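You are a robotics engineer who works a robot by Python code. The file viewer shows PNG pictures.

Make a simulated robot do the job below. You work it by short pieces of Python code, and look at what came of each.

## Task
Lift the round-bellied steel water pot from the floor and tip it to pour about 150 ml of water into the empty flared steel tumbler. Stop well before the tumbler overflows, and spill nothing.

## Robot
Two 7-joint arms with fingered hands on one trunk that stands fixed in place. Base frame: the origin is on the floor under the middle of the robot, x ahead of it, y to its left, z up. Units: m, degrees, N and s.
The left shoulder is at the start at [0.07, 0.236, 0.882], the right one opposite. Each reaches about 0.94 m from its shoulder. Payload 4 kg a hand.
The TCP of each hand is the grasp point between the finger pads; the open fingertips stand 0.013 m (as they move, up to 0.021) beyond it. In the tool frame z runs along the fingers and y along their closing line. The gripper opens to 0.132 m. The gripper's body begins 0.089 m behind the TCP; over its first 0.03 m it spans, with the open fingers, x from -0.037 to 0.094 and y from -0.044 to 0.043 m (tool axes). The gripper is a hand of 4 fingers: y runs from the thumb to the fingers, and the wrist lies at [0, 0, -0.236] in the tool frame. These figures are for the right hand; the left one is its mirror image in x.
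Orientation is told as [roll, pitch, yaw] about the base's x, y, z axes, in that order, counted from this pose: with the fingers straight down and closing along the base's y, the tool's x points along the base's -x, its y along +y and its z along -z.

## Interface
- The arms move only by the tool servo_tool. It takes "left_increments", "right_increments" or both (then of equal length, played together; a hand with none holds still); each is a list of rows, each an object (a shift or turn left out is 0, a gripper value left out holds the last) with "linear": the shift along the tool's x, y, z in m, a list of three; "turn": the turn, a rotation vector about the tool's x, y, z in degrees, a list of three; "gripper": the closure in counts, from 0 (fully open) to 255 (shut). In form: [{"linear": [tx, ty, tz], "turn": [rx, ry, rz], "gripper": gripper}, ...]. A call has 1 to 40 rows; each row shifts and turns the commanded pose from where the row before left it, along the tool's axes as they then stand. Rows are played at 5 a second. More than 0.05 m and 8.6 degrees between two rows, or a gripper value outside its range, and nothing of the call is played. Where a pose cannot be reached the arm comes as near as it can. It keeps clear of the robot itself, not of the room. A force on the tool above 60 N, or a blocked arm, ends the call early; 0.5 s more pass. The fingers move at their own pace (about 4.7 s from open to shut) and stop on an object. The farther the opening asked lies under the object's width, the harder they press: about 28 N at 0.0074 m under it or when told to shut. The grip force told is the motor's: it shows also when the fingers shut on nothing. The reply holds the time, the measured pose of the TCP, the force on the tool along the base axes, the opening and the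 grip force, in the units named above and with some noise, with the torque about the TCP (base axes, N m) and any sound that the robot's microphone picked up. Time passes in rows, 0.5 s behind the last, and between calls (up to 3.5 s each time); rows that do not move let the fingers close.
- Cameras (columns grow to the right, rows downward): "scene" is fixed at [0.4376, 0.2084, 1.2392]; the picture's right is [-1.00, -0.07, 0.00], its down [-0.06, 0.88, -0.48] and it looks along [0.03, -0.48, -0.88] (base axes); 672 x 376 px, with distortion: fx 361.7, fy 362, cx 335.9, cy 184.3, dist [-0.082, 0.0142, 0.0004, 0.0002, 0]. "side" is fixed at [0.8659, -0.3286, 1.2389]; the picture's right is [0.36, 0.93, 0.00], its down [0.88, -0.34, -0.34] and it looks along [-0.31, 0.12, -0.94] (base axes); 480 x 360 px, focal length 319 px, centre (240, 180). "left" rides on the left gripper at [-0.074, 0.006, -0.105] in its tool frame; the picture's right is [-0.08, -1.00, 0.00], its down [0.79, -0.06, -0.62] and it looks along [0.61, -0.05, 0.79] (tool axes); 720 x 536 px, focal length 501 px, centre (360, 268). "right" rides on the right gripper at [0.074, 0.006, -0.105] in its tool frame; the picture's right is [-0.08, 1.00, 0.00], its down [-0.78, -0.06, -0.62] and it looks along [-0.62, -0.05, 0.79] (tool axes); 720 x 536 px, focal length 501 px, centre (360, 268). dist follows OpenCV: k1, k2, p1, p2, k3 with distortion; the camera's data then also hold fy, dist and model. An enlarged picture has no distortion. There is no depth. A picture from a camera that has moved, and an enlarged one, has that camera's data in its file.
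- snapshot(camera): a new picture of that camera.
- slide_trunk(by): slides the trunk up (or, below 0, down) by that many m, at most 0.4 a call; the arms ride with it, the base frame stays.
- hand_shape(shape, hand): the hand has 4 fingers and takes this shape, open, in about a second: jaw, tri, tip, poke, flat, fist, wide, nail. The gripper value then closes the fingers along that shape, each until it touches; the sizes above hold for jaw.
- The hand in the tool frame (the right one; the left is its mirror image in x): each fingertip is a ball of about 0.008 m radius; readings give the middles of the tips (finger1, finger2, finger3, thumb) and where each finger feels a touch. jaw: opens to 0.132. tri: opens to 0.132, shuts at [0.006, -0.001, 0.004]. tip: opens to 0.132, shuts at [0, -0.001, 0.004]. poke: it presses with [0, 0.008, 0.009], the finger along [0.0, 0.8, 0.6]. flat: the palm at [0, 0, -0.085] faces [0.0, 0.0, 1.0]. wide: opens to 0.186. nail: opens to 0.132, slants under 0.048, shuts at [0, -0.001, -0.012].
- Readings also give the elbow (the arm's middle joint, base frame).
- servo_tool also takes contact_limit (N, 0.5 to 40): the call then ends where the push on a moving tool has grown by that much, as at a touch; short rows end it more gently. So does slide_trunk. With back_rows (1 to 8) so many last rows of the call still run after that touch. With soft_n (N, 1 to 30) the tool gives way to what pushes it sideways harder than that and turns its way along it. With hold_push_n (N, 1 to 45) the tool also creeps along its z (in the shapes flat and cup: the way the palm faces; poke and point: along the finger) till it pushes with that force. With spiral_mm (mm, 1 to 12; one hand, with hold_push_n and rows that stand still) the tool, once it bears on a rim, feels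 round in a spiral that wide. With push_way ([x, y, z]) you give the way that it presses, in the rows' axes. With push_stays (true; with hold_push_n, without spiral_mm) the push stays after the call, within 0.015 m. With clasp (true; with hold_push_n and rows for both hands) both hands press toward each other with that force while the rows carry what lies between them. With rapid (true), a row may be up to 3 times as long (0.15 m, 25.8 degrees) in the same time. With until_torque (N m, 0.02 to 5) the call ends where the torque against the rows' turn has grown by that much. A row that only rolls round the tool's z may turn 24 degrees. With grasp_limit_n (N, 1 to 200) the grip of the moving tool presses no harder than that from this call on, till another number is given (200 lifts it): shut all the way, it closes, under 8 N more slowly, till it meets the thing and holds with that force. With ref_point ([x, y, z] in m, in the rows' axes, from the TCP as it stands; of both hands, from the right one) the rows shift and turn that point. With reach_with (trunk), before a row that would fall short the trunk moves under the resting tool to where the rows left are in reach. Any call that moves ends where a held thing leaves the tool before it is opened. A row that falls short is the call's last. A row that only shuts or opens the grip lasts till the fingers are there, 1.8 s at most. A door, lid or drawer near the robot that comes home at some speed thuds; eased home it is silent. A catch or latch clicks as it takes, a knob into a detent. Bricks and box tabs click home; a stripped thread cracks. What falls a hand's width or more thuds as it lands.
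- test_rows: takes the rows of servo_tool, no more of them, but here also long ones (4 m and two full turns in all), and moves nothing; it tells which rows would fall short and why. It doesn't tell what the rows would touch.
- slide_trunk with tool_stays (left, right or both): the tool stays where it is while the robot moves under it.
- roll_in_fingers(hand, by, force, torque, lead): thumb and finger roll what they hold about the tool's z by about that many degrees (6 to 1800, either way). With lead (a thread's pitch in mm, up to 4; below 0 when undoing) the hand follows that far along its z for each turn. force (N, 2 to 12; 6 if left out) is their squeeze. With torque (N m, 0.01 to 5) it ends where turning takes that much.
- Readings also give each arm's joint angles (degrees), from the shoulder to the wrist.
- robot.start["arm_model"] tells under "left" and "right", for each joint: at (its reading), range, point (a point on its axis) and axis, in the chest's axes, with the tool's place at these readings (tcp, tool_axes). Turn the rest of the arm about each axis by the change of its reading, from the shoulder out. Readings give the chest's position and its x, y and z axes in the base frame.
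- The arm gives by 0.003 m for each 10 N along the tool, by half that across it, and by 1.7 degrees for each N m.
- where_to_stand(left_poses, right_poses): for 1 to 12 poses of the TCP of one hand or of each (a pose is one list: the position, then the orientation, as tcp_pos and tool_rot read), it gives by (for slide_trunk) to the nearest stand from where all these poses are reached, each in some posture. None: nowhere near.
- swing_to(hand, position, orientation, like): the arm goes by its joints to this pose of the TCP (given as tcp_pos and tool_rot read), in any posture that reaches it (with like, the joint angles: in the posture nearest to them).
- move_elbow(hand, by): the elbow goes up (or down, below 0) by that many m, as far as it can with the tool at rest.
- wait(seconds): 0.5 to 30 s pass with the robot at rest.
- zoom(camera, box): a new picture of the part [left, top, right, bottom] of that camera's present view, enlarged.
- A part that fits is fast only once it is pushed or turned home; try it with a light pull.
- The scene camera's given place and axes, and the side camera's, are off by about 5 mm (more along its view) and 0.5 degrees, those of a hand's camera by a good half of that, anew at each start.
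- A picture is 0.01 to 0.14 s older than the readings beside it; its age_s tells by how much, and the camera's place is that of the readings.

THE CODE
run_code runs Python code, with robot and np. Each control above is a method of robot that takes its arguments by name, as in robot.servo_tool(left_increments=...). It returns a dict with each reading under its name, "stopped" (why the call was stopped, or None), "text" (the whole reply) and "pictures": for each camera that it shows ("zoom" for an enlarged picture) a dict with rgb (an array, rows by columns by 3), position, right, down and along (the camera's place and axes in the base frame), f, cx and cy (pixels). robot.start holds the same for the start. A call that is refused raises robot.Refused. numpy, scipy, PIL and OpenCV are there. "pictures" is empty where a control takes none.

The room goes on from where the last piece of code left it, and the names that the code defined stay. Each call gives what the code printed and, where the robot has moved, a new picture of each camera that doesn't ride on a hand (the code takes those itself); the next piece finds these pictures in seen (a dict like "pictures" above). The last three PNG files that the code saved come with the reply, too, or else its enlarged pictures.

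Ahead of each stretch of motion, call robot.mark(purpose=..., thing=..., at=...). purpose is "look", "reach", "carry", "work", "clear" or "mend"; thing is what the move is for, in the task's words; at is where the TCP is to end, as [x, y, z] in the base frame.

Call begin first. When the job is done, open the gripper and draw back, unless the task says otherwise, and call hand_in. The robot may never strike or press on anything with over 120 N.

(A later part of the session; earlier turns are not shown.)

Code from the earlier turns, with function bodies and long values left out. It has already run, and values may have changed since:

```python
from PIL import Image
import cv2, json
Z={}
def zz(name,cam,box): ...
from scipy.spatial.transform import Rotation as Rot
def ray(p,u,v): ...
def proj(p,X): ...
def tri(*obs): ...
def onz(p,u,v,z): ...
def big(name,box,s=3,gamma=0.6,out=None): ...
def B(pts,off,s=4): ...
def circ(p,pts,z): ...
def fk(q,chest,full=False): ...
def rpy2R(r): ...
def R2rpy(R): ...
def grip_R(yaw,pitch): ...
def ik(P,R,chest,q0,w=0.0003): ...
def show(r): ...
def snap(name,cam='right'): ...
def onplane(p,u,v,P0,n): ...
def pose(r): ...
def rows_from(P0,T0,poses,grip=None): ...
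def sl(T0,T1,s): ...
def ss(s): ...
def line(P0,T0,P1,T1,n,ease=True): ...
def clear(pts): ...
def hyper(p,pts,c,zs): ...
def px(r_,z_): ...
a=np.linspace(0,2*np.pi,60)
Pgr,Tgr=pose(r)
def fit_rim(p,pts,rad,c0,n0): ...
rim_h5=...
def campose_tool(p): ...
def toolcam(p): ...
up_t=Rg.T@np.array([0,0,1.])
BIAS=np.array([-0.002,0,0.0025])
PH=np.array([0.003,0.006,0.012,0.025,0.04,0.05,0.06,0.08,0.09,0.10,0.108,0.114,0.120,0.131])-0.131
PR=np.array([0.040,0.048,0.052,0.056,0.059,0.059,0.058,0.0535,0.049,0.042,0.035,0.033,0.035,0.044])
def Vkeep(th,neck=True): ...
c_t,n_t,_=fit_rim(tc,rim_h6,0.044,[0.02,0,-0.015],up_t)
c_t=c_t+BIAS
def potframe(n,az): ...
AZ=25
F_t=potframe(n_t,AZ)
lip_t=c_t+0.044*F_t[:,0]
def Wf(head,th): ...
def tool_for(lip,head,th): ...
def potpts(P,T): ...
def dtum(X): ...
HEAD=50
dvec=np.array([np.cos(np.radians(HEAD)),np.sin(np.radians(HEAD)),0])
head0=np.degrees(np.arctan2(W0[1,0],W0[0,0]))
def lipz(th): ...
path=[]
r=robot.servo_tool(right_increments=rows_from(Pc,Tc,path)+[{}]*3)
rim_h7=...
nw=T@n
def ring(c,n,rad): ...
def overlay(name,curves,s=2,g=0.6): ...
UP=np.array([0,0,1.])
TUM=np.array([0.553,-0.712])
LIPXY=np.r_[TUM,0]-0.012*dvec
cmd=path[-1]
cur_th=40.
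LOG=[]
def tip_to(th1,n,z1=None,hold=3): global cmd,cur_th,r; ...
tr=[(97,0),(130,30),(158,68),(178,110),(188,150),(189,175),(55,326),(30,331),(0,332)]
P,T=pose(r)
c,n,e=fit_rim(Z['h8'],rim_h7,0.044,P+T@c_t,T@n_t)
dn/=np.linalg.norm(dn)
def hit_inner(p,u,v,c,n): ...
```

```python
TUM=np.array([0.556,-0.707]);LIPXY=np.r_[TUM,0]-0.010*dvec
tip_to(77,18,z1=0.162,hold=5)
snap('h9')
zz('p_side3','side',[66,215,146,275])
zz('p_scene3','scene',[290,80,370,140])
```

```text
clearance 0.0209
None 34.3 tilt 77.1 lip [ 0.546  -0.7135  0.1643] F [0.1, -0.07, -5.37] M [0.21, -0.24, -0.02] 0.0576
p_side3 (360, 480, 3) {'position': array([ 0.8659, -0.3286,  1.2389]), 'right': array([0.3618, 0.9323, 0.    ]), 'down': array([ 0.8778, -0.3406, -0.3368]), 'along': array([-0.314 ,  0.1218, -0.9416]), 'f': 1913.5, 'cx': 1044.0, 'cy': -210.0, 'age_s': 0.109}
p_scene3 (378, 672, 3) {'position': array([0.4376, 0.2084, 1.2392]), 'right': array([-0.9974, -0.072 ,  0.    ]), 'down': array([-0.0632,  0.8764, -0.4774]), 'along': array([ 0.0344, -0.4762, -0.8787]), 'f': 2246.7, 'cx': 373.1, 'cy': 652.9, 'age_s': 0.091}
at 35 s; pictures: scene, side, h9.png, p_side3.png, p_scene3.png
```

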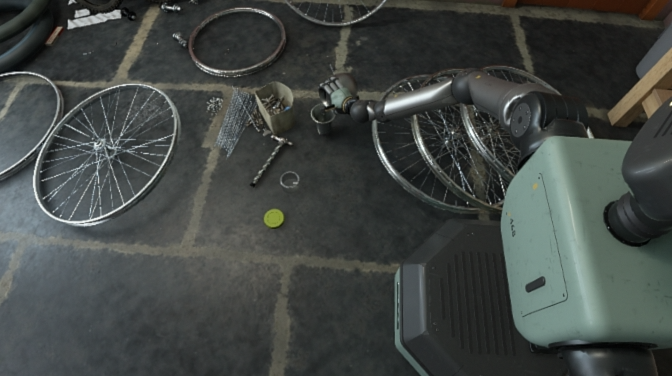

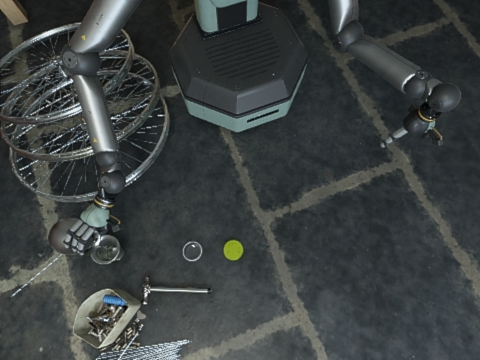

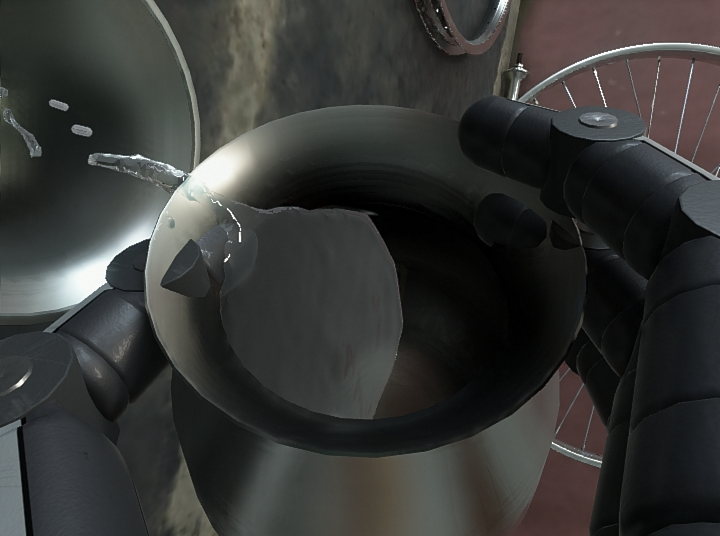

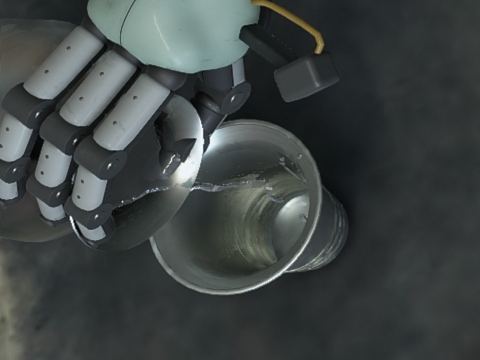

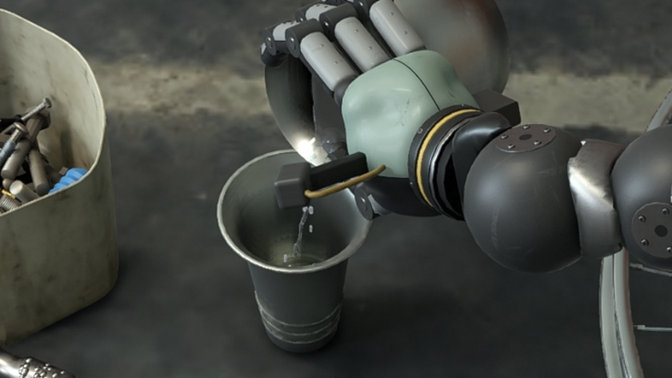

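```python
cs=np.array([0.5534,-0.7143])
sil=B([(288,545),(300,600),(312,655),(330,720),(345,775),(688,525),(680,585),(672,640),(660,715),(650,780)],(220,70))
zs=np.linspace(0,0.12,25)
H=hyper(Z['tum_scene'],sil,cs,zs);print(np.c_[zs,H[:5].min(0),H[5:].min(0)][::2])
silr=B([(628,245),(607,320),(590,370),(575,420),(560,470),(546,525)],(0,0),1.5)
print(hyper(Z['tum_right'],silr,np.array([0.5550,-0.7162]),zs).min(0)[::2])
zz('t4','side',[76,220,136,280])
cS=np.array([0.5611,-0.7105])
big('t4',[120,60,370,310],4,0.7)
snap('h10')
```

```text
[[0.     0.0268 0.0255]
 [0.01   0.0262 0.0261]
 [0.02   0.0278 0.0274]
 [0.03   0.0285 0.0283]
 [0.04   0.0302 0.0296]
 [0.05   0.031  0.0305]
 [0.06   0.0317 0.0313]
 [0.07   0.0328 0.0326]
 [0.08   0.0337 0.0333]
 [0.09   0.0363 0.0359]
 [0.1    0.0404 0.0399]
 [0.11   0.0456 0.045 ]
 [0.12   0.0514 0.0508]]
[0.0254 0.0266 0.0292 0.0289 0.0302 0.0314 0.0322 0.0337 0.0351 0.0363 0.0393 0.0452 0.0529]
t4 (360, 480, 3) {'position': array([ 0.8659, -0.3286,  1.2389]), 'right': array([0.3618, 0.9323, 0.    ]), 'down': array([ 0.8778, -0.3406, -0.3368]), 'along': array([-0.314 ,  0.1218, -0.9416]), 'f': 1913.5, 'cx': 1044.0, 'cy': -240.0, 'age_s': 0.08}
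at 39 s; pictures: t4.png, t4_b.png, h10.png
```

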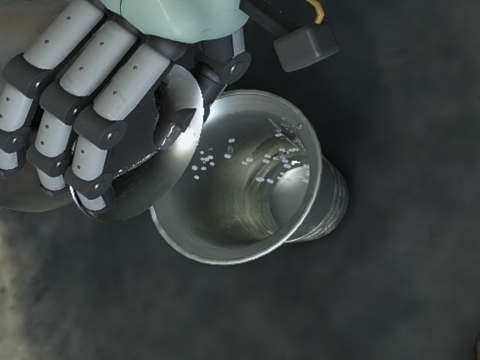

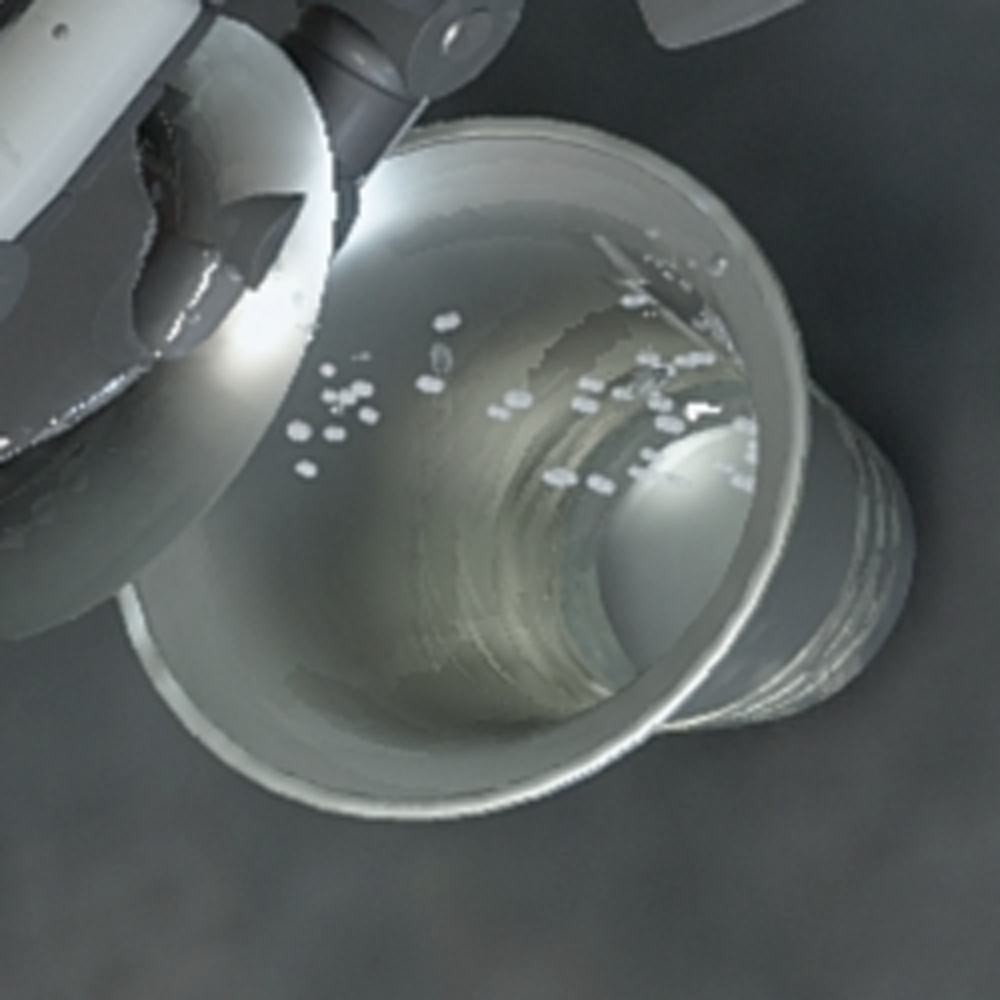

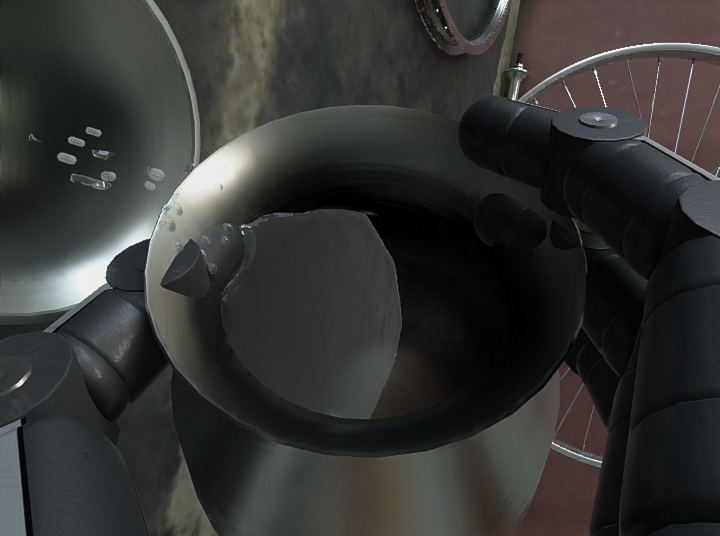

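```python
TZ=np.array([0.002,0.02,0.04,0.06,0.08,0.10,0.11,0.12]);TR=np.array([0.0243,0.0265,0.0287,0.0308,0.033,0.036,0.040,0.048])
def Vt(z):
    s=np.linspace(TZ[0],z,200);return (np.pi*np.interp(s,TZ,TR)**2).mean()*(z-TZ[0])*1e6
def level(p,pts,c):
    zs=np.linspace(0.112,0,450);H=hyper(p,pts,c,zs);out=[]
    for h in H:
        ins=h<np.interp(zs,TZ,TR);out.append(zs[np.where(ins)[0].max()])
    return np.array(out)
lv=level(Z['t4'],B([(563,560),(580,490),(620,430),(575,640)],(120,60)),cS);print(lv,Vt(lv.mean()))
print([(z,round(Vt(z))) for z in (0.04,0.05,0.06,0.064,0.07,0.12)])
TUM=np.array([0.560,-0.707]);LIPXY=np.r_[TUM,0]-0.011*dvec
tip_to(85,13,z1=0.158,hold=10)
snap('h11')
zz('t5','side',[76,220,136,280]);big('t5',[120,60,370,310],4,0.7)
zz('p_scene5','scene',[290,80,370,140])
```

```text
[0.0147 0.0157 0.0175 0.0152] 27.370021395163555
[(0.04, 84), (0.05, 111), (0.06, 140), (0.064, 152), (0.07, 171), (0.12, 386)]
clearance 0.022
None 47.1 tilt 85.0 lip [ 0.5492 -0.7148  0.1609] F [-0.12, -0.16, -4.22] M [0.18, -0.2, 0.03] 0.0576
t5 (360, 480, 3) {'position': array([ 0.8659, -0.3286,  1.2389]), 'right': array([0.3618, 0.9323, 0.    ]), 'down': array([ 0.8778, -0.3406, -0.3368]), 'along': array([-0.314 ,  0.1218, -0.9416]), 'f': 1913.5, 'cx': 1044.0, 'cy': -240.0, 'age_s': 0.088}
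p_scene5 (378, 672, 3) {'position': array([0.4376, 0.2084, 1.2392]), 'right': array([-0.9974, -0.072 ,  0.    ]), 'down': array([-0.0632,  0.8764, -0.4774]), 'along': array([ 0.0344, -0.4762, -0.8787]), 'f': 2246.7, 'cx': 373.1, 'cy': 652.9, 'age_s': 0.087}
at 48 s; pictures: scene, side, t5.png, t5_b.png, p_scene5.png
```

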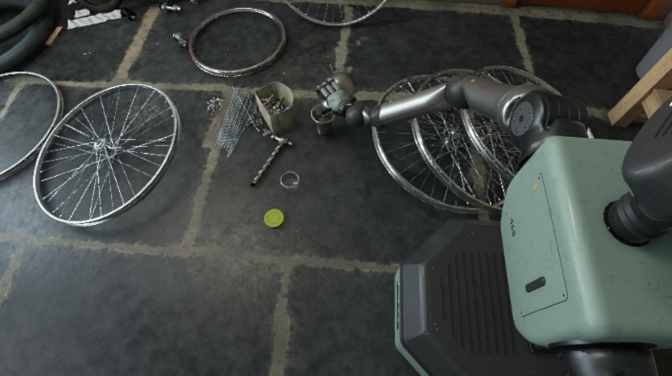

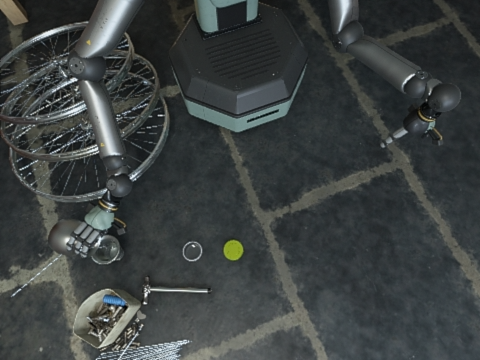

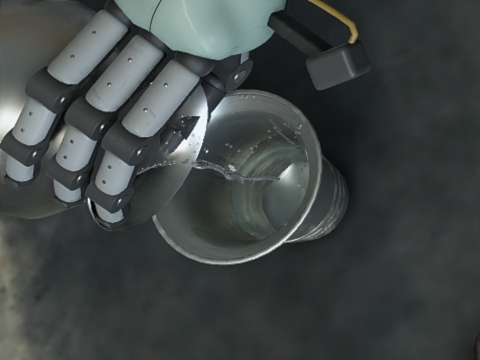

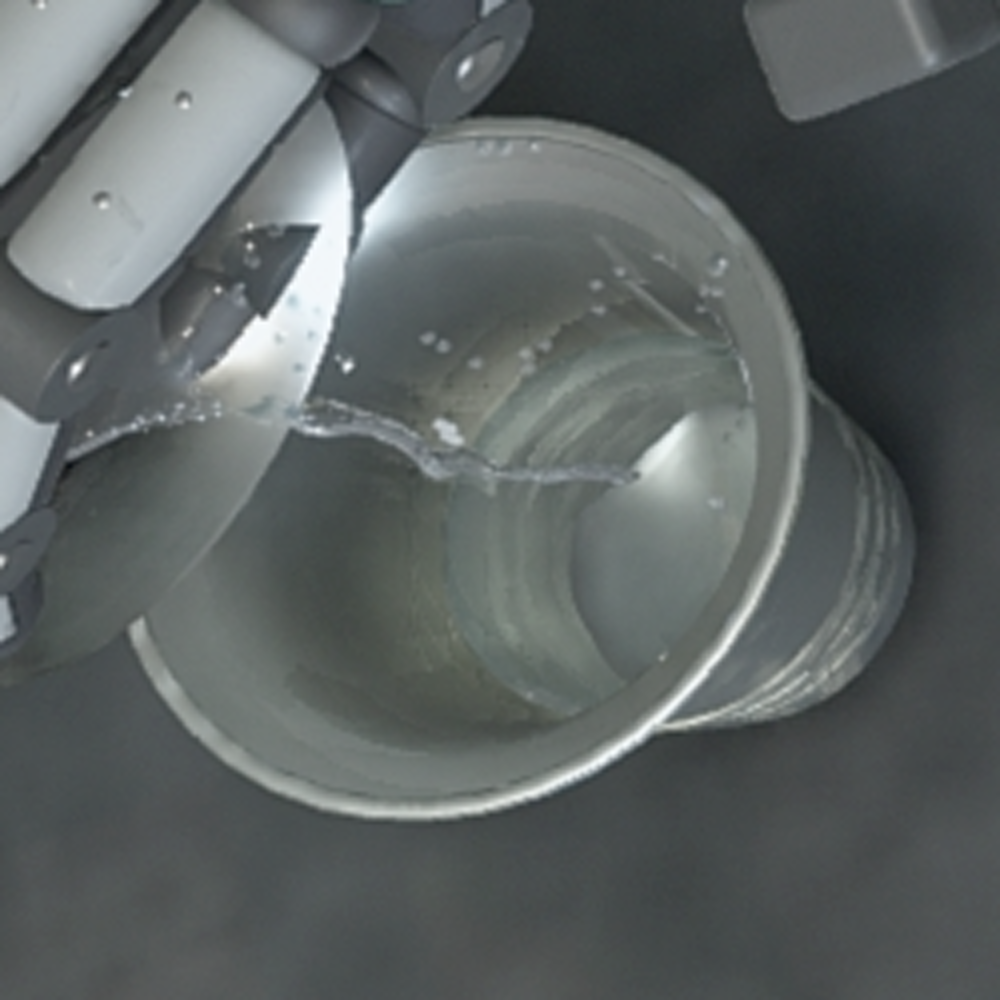

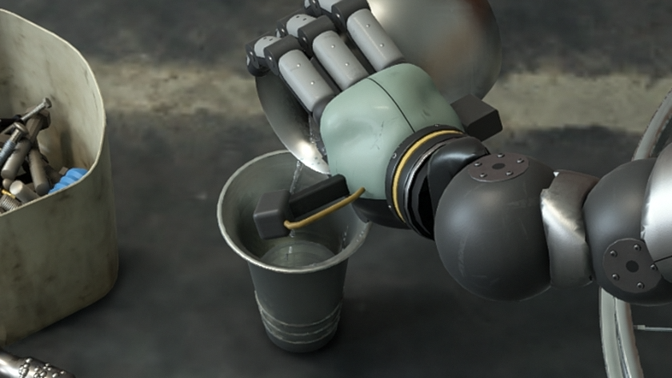

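```python
lv=level(Z['t5'],B([(443,540),(460,470),(510,400),(580,352),(650,335),(452,620),(500,685)],(120,60)),cS);print(lv,Vt(np.median(lv)))
zz('t6','side',[76,220,136,280]);big('t6',[120,60,370,310],4,0.7)
zz('s6','scene',[293,89,353,149]);big('s6',[220,70,470,320],4,0.6)
snap('h12')
```

```text
[0.0514 0.0511 0.0499 0.0486 0.0466 0.0526 0.0524] 114.40025565845853
t6 (360, 480, 3) {'position': array([ 0.8659, -0.3286,  1.2389]), 'right': array([0.3618, 0.9323, 0.    ]), 'down': array([ 0.8778, -0.3406, -0.3368]), 'along': array([-0.314 ,  0.1218, -0.9416]), 'f': 1913.5, 'cx': 1044.0, 'cy': -240.0, 'age_s': 0.11}
s6 (378, 672, 3) {'position': array([0.4376, 0.2084, 1.2392]), 'right': array([-0.9974, -0.072 ,  0.    ]), 'down': array([-0.0632,  0.8764, -0.4774]), 'along': array([ 0.0344, -0.4762, -0.8787]), 'f': 2253.4, 'cx': 416.9, 'cy': 597.5, 'age_s': 0.099}
at 53 s; pictures: s6.png, s6_b.png, h12.png
```

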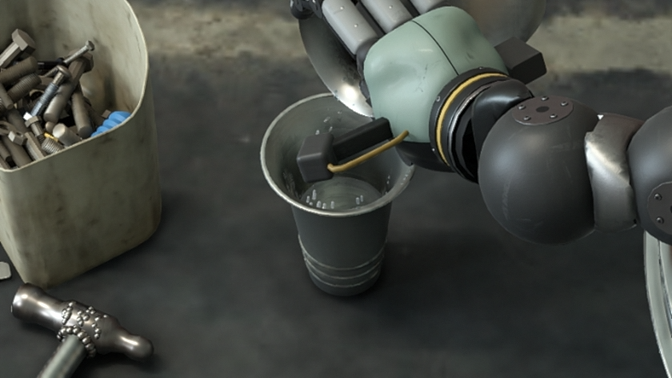

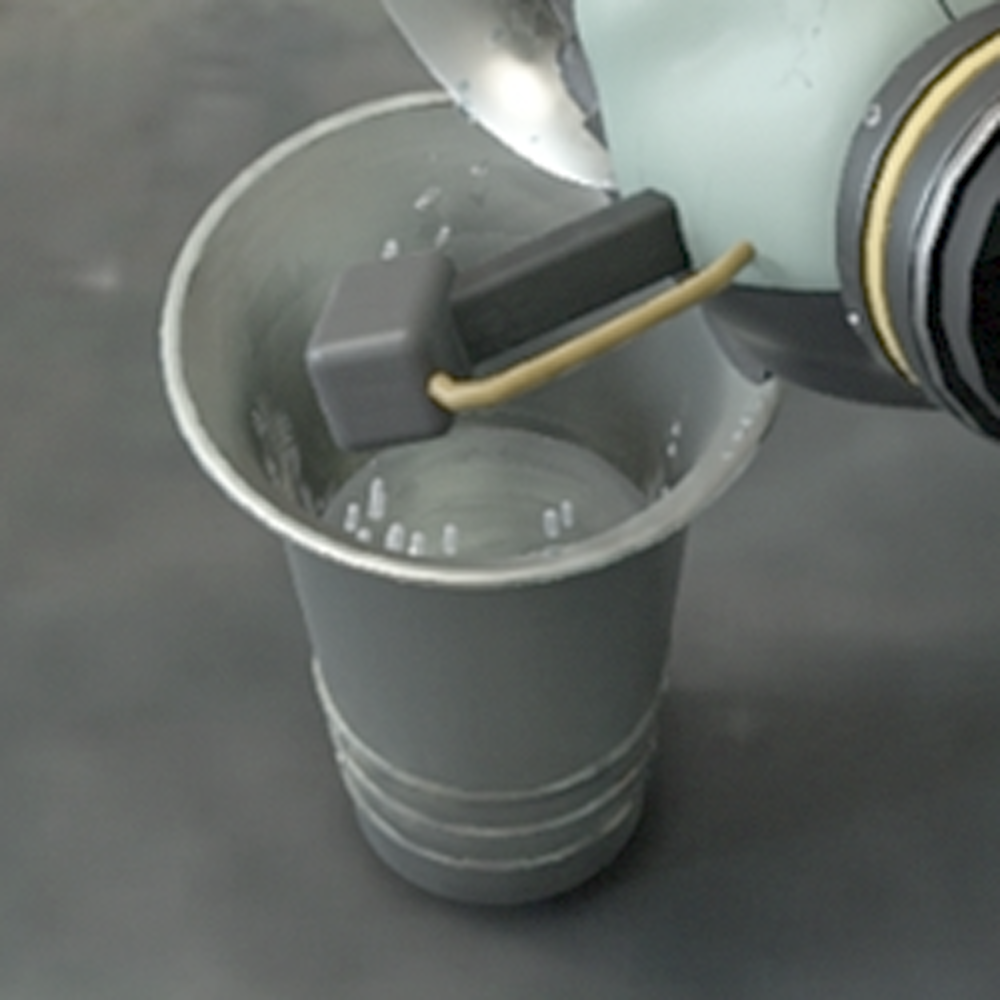

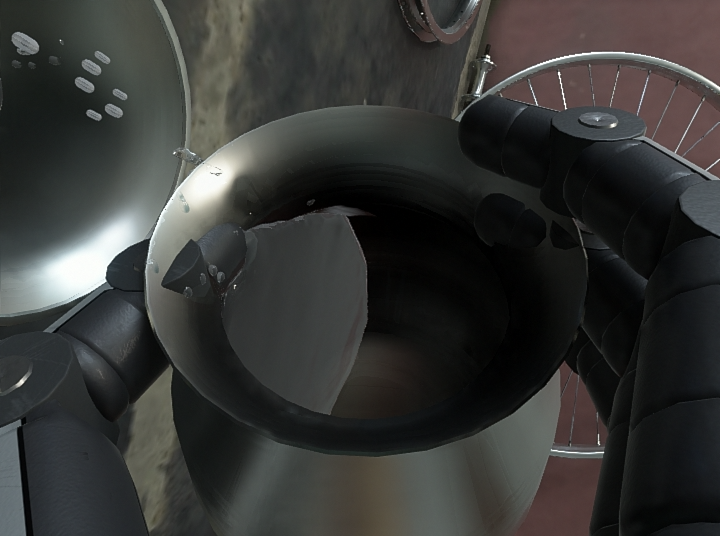

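```python
lv=level(Z['s6'],B([(490,427),(560,441),(610,467),(385,452),(350,482)],(220,70)),cs);Vn=Vt(np.median(lv));print(lv,Vn)
Vn=np.clip((Vn+122)/2,115,132)
th1=85+(150-Vn)/10.5+0.4;print(th1)
tip_to(th1,5,z1=0.158,hold=10)
tip_to(66,10,z1=0.176,hold=5)
zz('t7','side',[76,220,136,280]);zz('s7','scene',[293,89,353,149]);snap('h13')
big('t7',[120,60,370,310],4,0.7);big('s7',[220,70,470,320],4,0.6)
```

```text
[0.0589 0.0581 0.0574 0.0594 0.0584] 135.19617391005724
87.43827743285442
clearance 0.0251
None 59.2 tilt 87.6 lip [ 0.5489 -0.7161  0.1596] F [-0.15, 0.05, -3.99] M [0.19, -0.17, -0.04] 0.0576
clearance 0.022
None 62.4 tilt 66.2 lip [ 0.55   -0.7146  0.1779] F [0.19, -0.23, -3.64] M [0.17, -0.21, -0.01] 0.0576
t7 (360, 480, 3) {'position': array([ 0.8659, -0.3286,  1.2389]), 'right': array([0.3618, 0.9323, 0.    ]), 'down': array([ 0.8778, -0.3406, -0.3368]), 'along': array([-0.314 ,  0.1218, -0.9416]), 'f': 1913.5, 'cx': 1044.0, 'cy': -240.0, 'age_s': 0.094}
s7 (378, 672, 3) {'position': array([0.4376, 0.2084, 1.2392]), 'right': array([-0.9974, -0.072 ,  0.    ]), 'down': array([-0.0632,  0.8764, -0.4774]), 'along': array([ 0.0344, -0.4762, -0.8787]), 'f': 2253.4, 'cx': 416.9, 'cy': 597.5, 'age_s': 0.092}
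at 62 s; pictures: scene, side, h13.png, t7_b.png, s7_b.png
```

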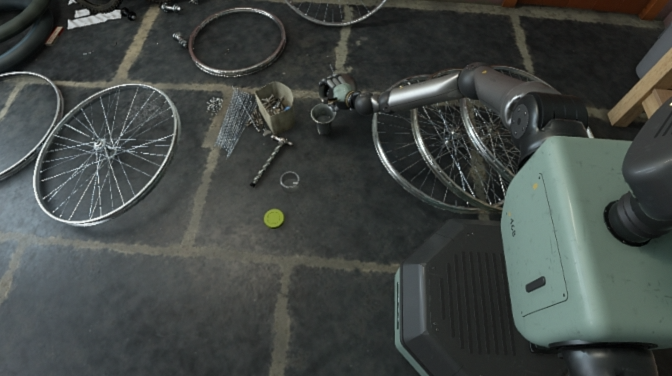

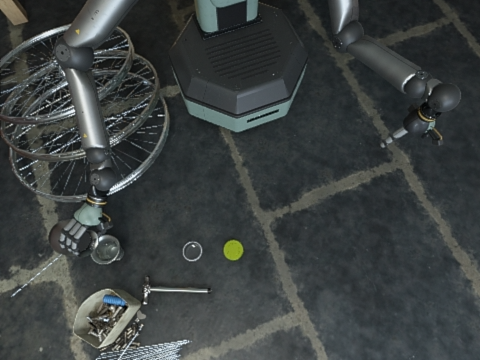

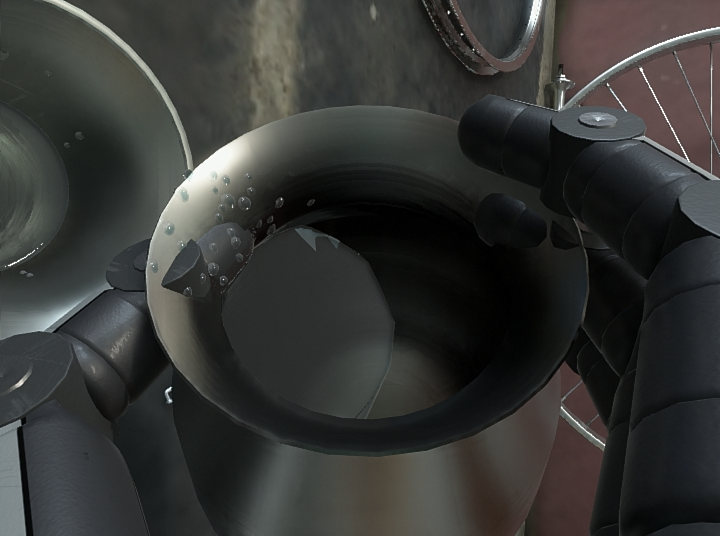

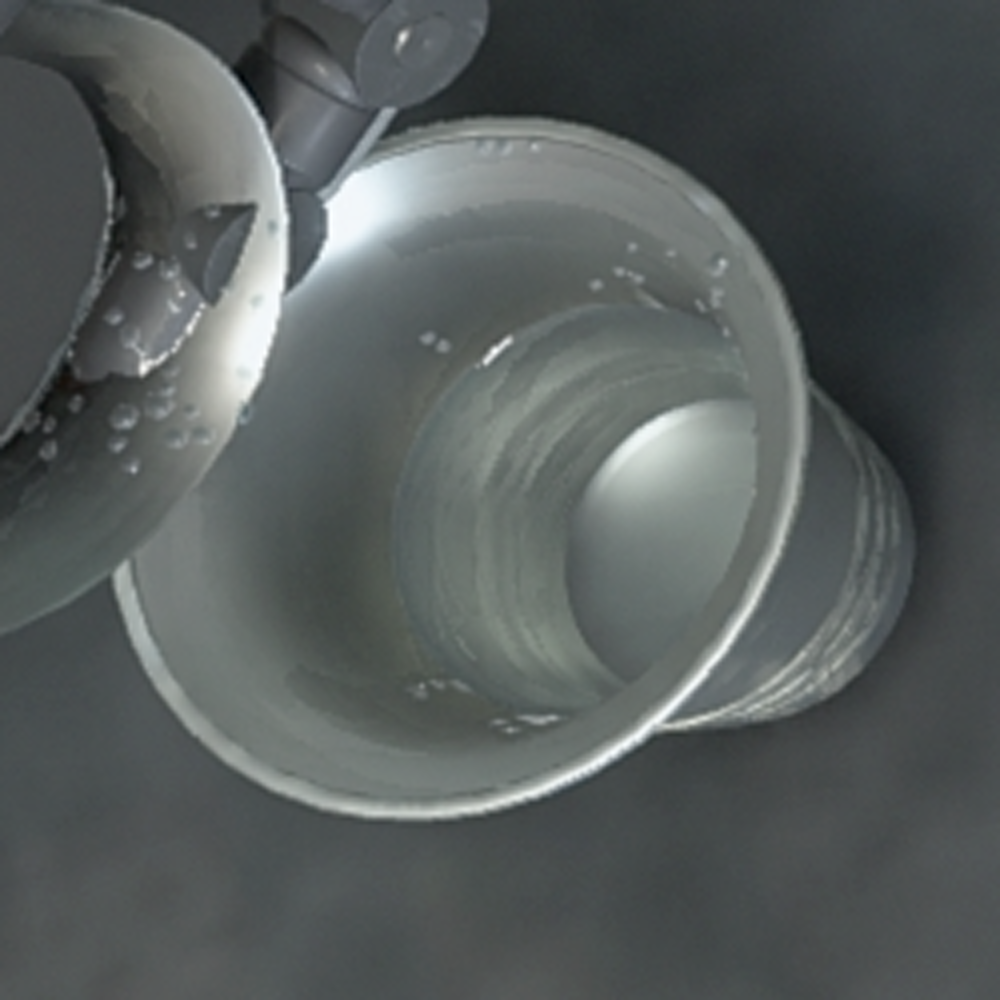

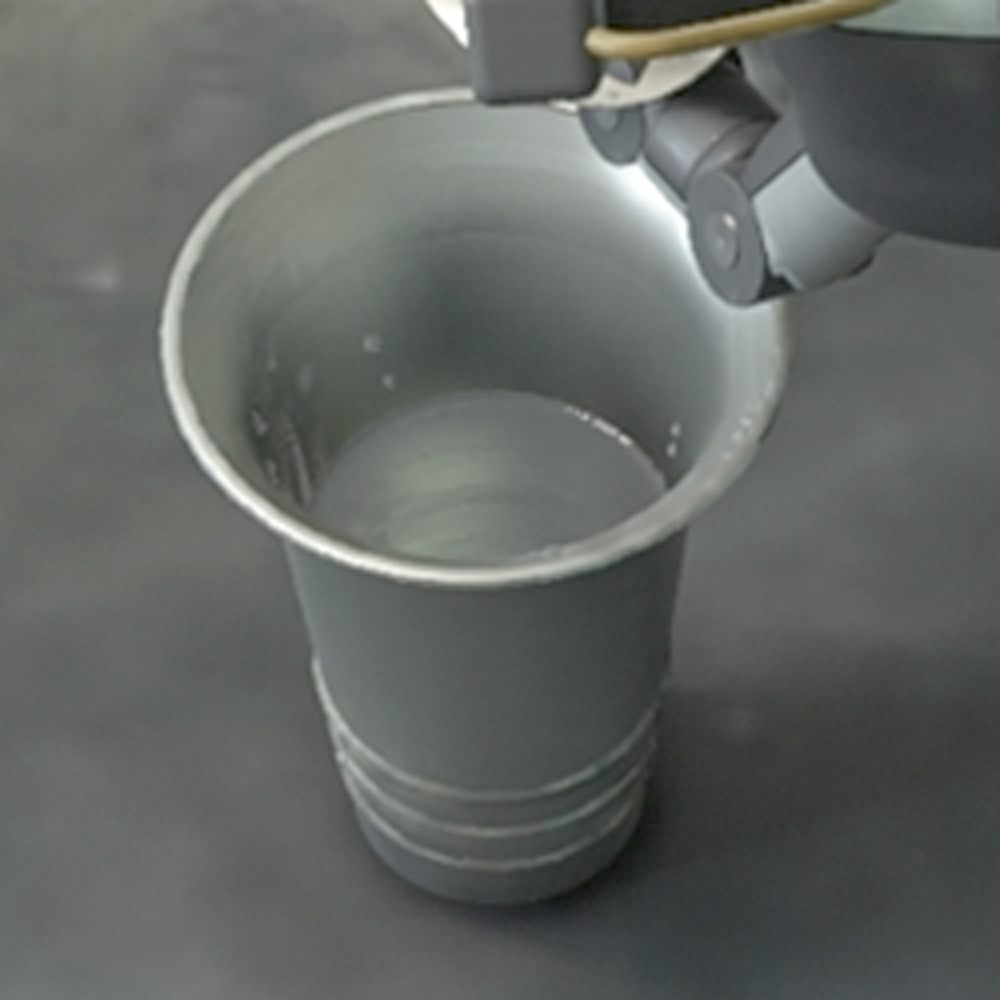

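```python
l1=level(Z['t7'],B([(391,530),(410,445),(450,385),(500,345),(560,314),(620,303),(402,600),(440,660)],(120,60)),cS)
l2=level(Z['s7'],B([(490,389),(550,397),(620,437),(655,470),(420,400),(360,435),(325,475)],(220,70)),cs)
print(l1,Vt(np.median(l1)),l2,Vt(np.median(l2)))
rim_h13=[(u-3-(u>400),v-(2 if v>300 else 0)) for u,v in rim_h7]
c2,n2,e=fit_rim(toolcam(Z['h13']),rim_h13,0.044,[0.02,0,-0.015],up_t);print(c2,n2,e)
c5,n5,_=fit_rim(toolcam(Z['h5']),rim_h5,0.044,[0.02,0,-0.015],up_t)
rim_home=Pgr+Tgr@c5
Tset=Wf(head0,0)@potframe(n2,AZ).T;Pset=rim_home-Tset@c2;print(rim_home,Pset,R2rpy(Tset))
E1=Rot.from_matrix(Wf(head0,0).T@Tset@F_t).as_rotvec()
la=cmd[0]+cmd[1]@lip_t;lb=Pset+[0,0,0.012]+Tset@lip_t
back=[]
for i in range(1,41):
    th=cur_th*(1-ss(i/19));s=ss((i-8)/27)
    lip=la+(lb-la)*s;lip[2]=la[2]+(0.285-la[2])*ss(i/14)+(lb[2]-0.285)*ss((i-19)/21)
    T=Wf(HEAD+(head0-HEAD)*s,th)@Rot.from_rotvec(E1*s).as_matrix()@F_t.T;back.append((lip-T@lip_t,T))
    X=potpts(*back[-1])
    if i%3==1: print(i,back[-1][0].round(3),round(th),round(dtum(X),3),'bottom',X[:,2].min().round(3))
print(robot.test_rows(right_increments=rows_from(*cmd,back))['text'])
```

```text
[0.0669 0.0673 0.0671 0.0656 0.0656 0.0649 0.0661 0.0641] 157.8404408384669 [0.0676 0.0673 0.0656 0.0659 0.0676 0.0666 0.0654] 160.17120074592168
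[ 0.0154  0.002  -0.0195] [ 0.9594  0.0508 -0.2775] 0.00025033340139353765
[ 0.6031 -0.0446  0.134 ] [ 0.612  -0.0331  0.1137] [  10.3651   73.616  -121.5199]
1 [ 0.541 -0.746  0.203] 65 0.023 bottom 0.121
4 [ 0.539 -0.749  0.219] 58 0.03 bottom 0.128
7 [ 0.537 -0.752  0.243] 46 0.037 bottom 0.14
10 [ 0.537 -0.742  0.266] 30 0.034 bottom 0.153
13 [ 0.543 -0.69   0.276] 16 0.04 bottom 0.161
16 [ 0.553 -0.603  0.27 ] 4 0.042 bottom 0.158
19 [ 0.565 -0.495  0.267] 0 0.114 bottom 0.157
22 [ 0.578 -0.377  0.259] 0 0.222 bottom 0.149
25 [ 0.59  -0.26   0.239] 0 0.331 bottom 0.129
28 [ 0.6   -0.156  0.212] 0 0.432 bottom 0.101
31 [ 0.608 -0.077  0.181] 0 0.509 bottom 0.071
34 [ 0.612 -0.036  0.154] 0 0.55 bottom 0.043
37 [ 0.612 -0.033  0.134] 0 0.553 bottom 0.023
40 [ 0.612 -0.033  0.126] 0 0.553 bottom 0.015
every row is in reach
right fingertips at the last pose, as now bent (base frame): [[0.64, -0.045, 0.148], [0.641, -0.053, 0.126], [0.645, -0.067, 0.105], [0.585, -0.007, 0.123]]
at 62 s; pictures: scene, side
```

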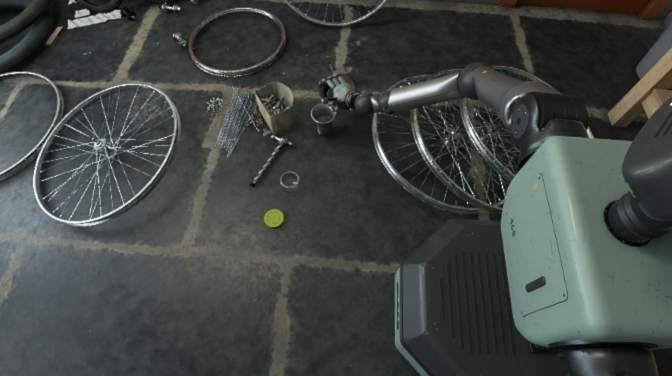

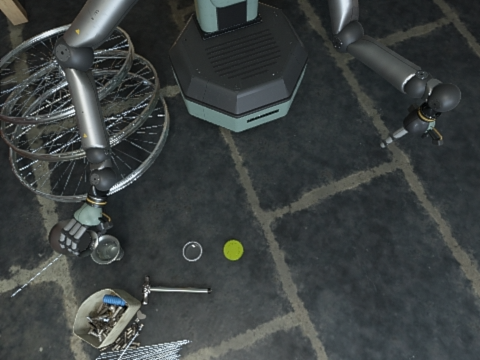

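```python
robot.mark(purpose='carry',thing='round-bellied steel water pot',at=Pset.tolist())
r=robot.servo_tool(right_increments=rows_from(*cmd,back));cmd=back[-1];show(r)
P,T=pose(r)
if r['stopped'] is None and np.linalg.norm(P-cmd[0])<0.008:
    dz=P[2]-(Pset[2]-0.001)
    step=(T.T@np.array([0,0,-dz/6])).tolist()
    r=robot.servo_tool(right_increments=[{'linear':step}]*6+[{}]*3,contact_limit=4);show(r);print(r.get('right_mean force'))
snap('h14')
```

```text
stopped None
clock 71.6
right_tcp_pos [0.6115, -0.0328, 0.1254]
right_tool_rot [10.2, 73.6, -121.7]
right_wrist_force [-0.1, 0.3, -4.4]
right_wrist_torque [0.03, -0.05, 0.02]
right_grip_width 0.0575
right_gripper_force 27.7
right_fingertips [[0.023, 0.0317, 0.0054], [0.0, 0.0371, 0.0064], [-0.0227, 0.0481, 0.0048], [-0.0002, -0.0355, 0.0033]]
right_joint angles [18.8, 20.9, -49.2, 58.8, -8.9, 20.2, 110.3]
right_elbow [0.1977, -0.3393, 0.3992]
chest position [0.0031, 0.0002, 0.7071]
stopped stopped in row 9 (right hand): the force on the tool changed by as much as was asked; the commanded pose now lies on the row's line, as far along as the tool got
clock 74.1
right_tcp_pos [0.6112, -0.0329, 0.1154]
right_tool_rot [10.2, 73.5, -121.8]
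right_wrist_force [-0.2, 1.0, -3.0]
right_wrist_torque [0.06, -0.04, 0.02]
right_grip_width 0.0575
right_gripper_force 28.2
right_fingertips [[0.023, 0.0317, 0.0054], [0.0, 0.0371, 0.0064], [-0.0227, 0.0481, 0.0048], [-0.0002, -0.0355, 0.0033]]
right_joint angles [19.4, 19.7, -49.4, 55.6, -8.9, 22.0, 109.6]
right_elbow [0.1972, -0.3314, 0.3974]
chest position [0.0031, 0.0003, 0.707]
[-0.69, -0.35, -0.63]
at 74 s; pictures: scene, side, h14.png
```

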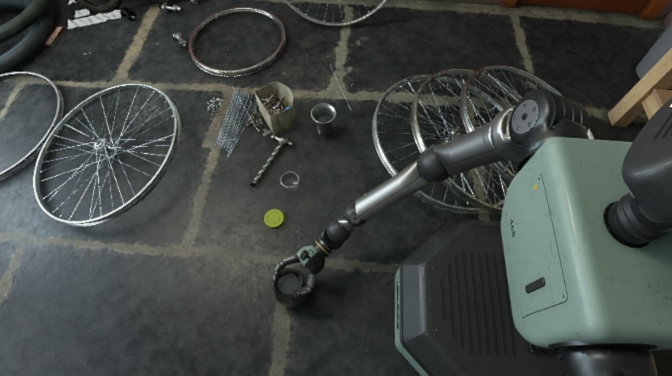

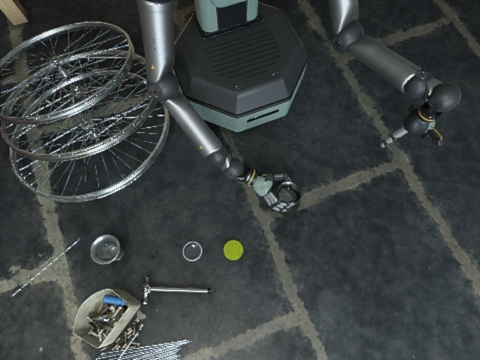

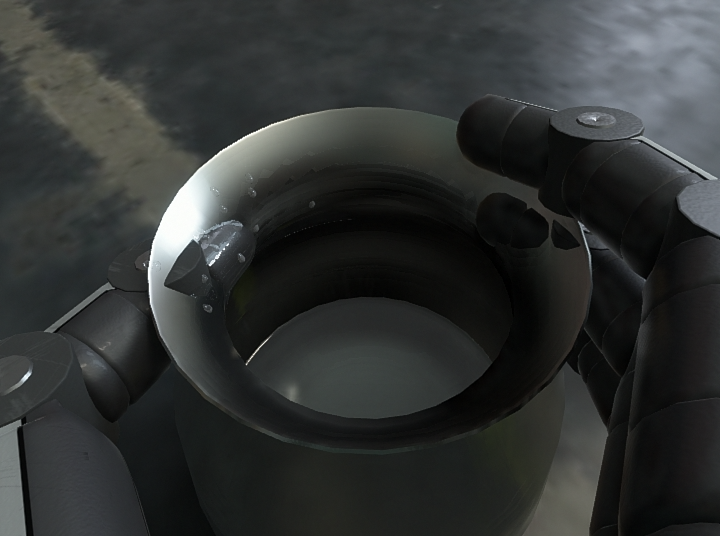

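```python
P,T=pose(r);Pout=P-np.array([T[0,2],T[1,2],0])*0.09+[0,0,0.17]
robot.mark(purpose='clear',thing='round-bellied steel water pot',at=Pout.tolist())
r=robot.servo_tool(right_increments=[{'gripper':0}]+[{}]*3);show(r);print(r.get('right_mean force'),r.get('right_touch'))
snap('h15')
```

```text
stopped None
clock 77.0
right_tcp_pos [0.6114, -0.0328, 0.1154]
right_tool_rot [10.3, 73.5, -121.8]
right_wrist_force [-0.4, 0.1, -0.4]
right_wrist_torque [0.03, -0.03, -0.02]
right_grip_width 0.1317
right_gripper_force 0.0
right_fingertips [[0.0229, 0.0734, 0.0053], [0.0003, 0.073, 0.0054], [-0.0232, 0.0743, 0.0046], [-0.0004, -0.0767, 0.004]]
right_joint angles [19.4, 19.7, -49.5, 55.5, -8.9, 21.9, 109.6]
right_elbow [0.2031, -0.3318, 0.399]
chest position [0.0029, 0.0003, 0.7071]
[-0.24, -0.09, -0.39] None
at 77 s; pictures: scene, side, h15.png
```

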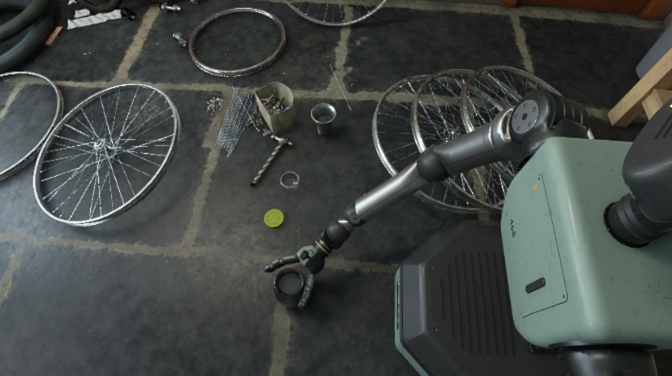

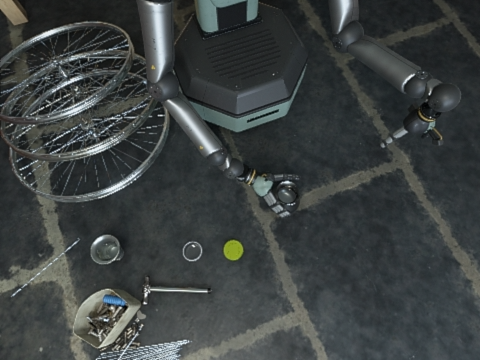

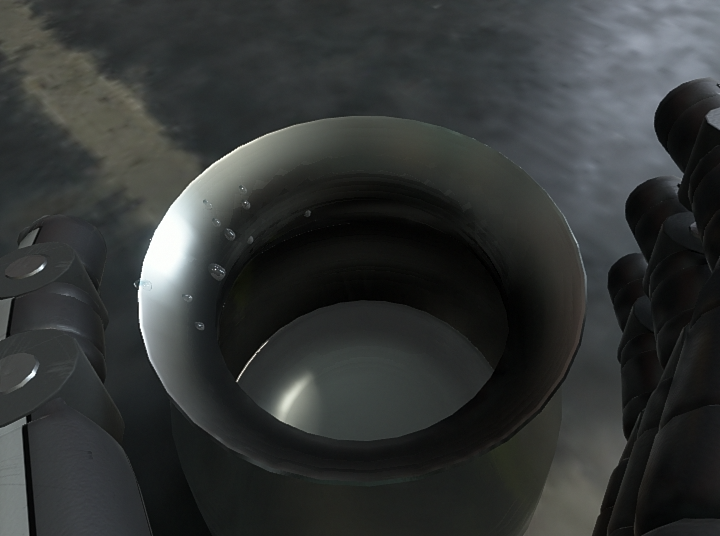

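```python
P,T=pose(r)
ps=[]
for i in range(1,11):
    p_=P+(Pout-P)*ss(i/8);p_[2]=P[2]+(Pout[2]-P[2])*ss(i/10);ps.append((p_,T))
rows=rows_from(P,T,ps);t=robot.test_rows(right_increments=rows);print(t['text'])
if 'every row is in reach' in t['text']:
    r=robot.servo_tool(right_increments=rows);show(r)
zz('e_side','side',[40,160,320,320])
zz('e_scene','scene',[263,80,393,160])
zz('s8','scene',[293,89,353,149])
overlay('s8',[(ring(np.r_[cs,z],UP,np.interp(z,TZ,TR)),col) for z,col in [(0.0633,(0,255,0))]],2)
```

```text
every row is in reach
right fingertips at the last pose, as now bent (base frame): [[0.614, -0.137, 0.309], [0.611, -0.143, 0.287], [0.608, -0.148, 0.265], [0.498, -0.044, 0.28]]
stopped None
clock 79.4
right_tcp_pos [0.5519, -0.0984, 0.2843]
right_tool_rot [10.2, 73.6, -121.8]
right_wrist_force [-0.2, -0.3, 0.6]
right_wrist_torque [0.05, -0.02, -0.03]
right_grip_width 0.1317
right_gripper_force 0.0
right_fingertips [[0.0229, 0.0734, 0.0053], [0.0003, 0.073, 0.0054], [-0.0232, 0.0743, 0.0046], [-0.0004, -0.0767, 0.004]]
right_joint angles [5.6, 45.3, -38.5, 103.7, -11.2, 1.8, 122.9]
right_elbow [0.117, -0.473, 0.4488]
chest position [0.0026, -0.0001, 0.7072]
e_side (360, 480, 3) {'position': array([ 0.8659, -0.3286,  1.2389]), 'right': array([0.3618, 0.9323, 0.    ]), 'down': array([ 0.8778, -0.3406, -0.3368]), 'along': array([-0.314 ,  0.1218, -0.9416]), 'f': 546.7, 'cx': 342.9, 'cy': 77.1, 'age_s': 0.082}
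e_scene (378, 672, 3) {'position': array([0.4376, 0.2084, 1.2392]), 'right': array([-0.9974, -0.072 ,  0.    ]), 'down': array([-0.0632,  0.8764, -0.4774]), 'along': array([ 0.0344, -0.4762, -0.8787]), 'f': 1686.2, 'cx': 373.4, 'cy': 490.9, 'age_s': 0.08}
s8 (378, 672, 3) {'position': array([0.4376, 0.2084, 1.2392]), 'right': array([-0.9974, -0.072 ,  0.    ]), 'down': array([-0.0632,  0.8764, -0.4774]), 'along': array([ 0.0344, -0.4762, -0.8787]), 'f': 2253.4, 'cx': 416.9, 'cy': 597.5, 'age_s': 0.08}
at 79 s; pictures: scene, side, e_scene.png, s8.png, s8_o.png
```

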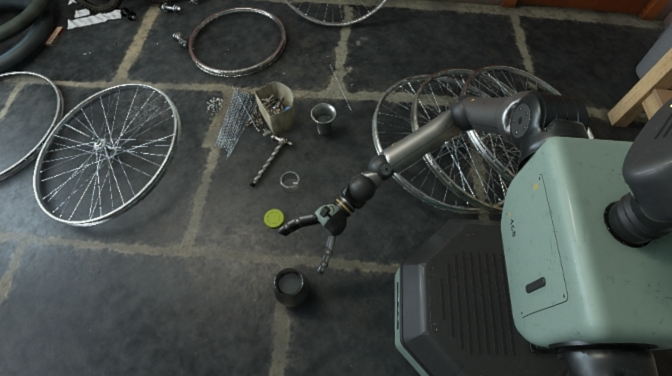

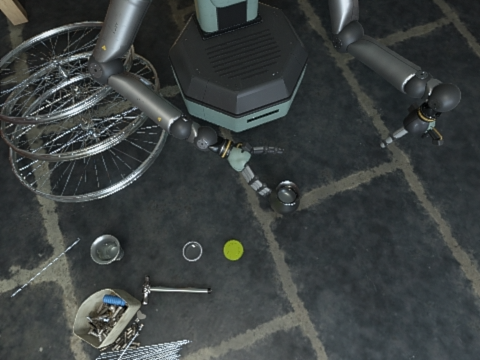

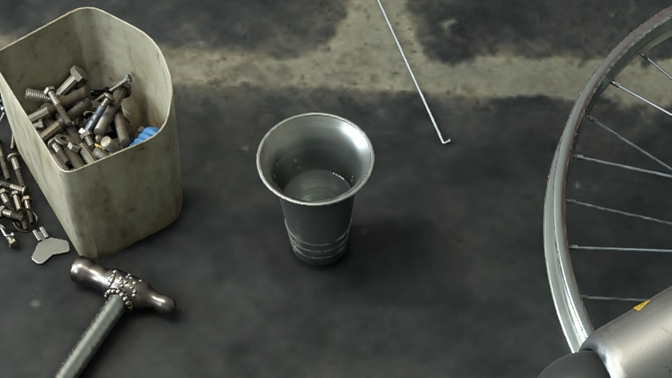

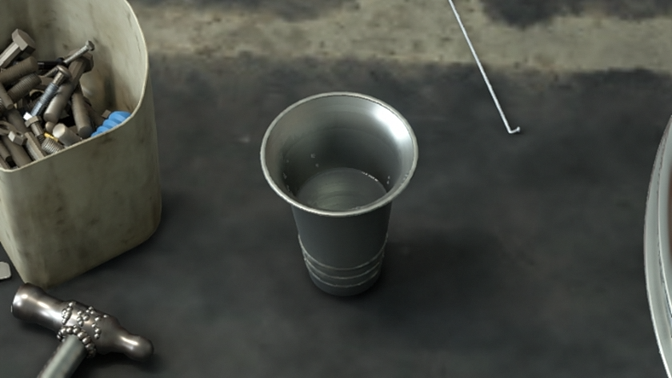

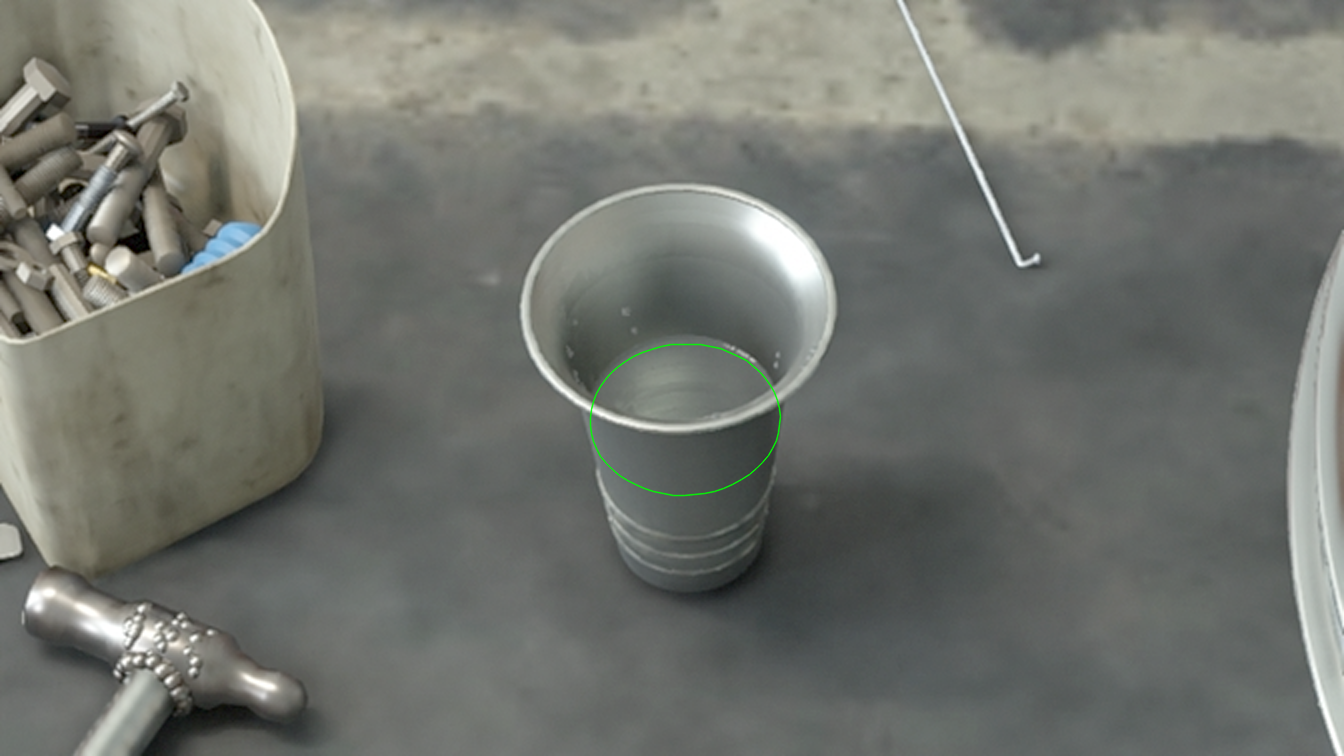

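Request:
hand_in()

```text
Handed in.
```

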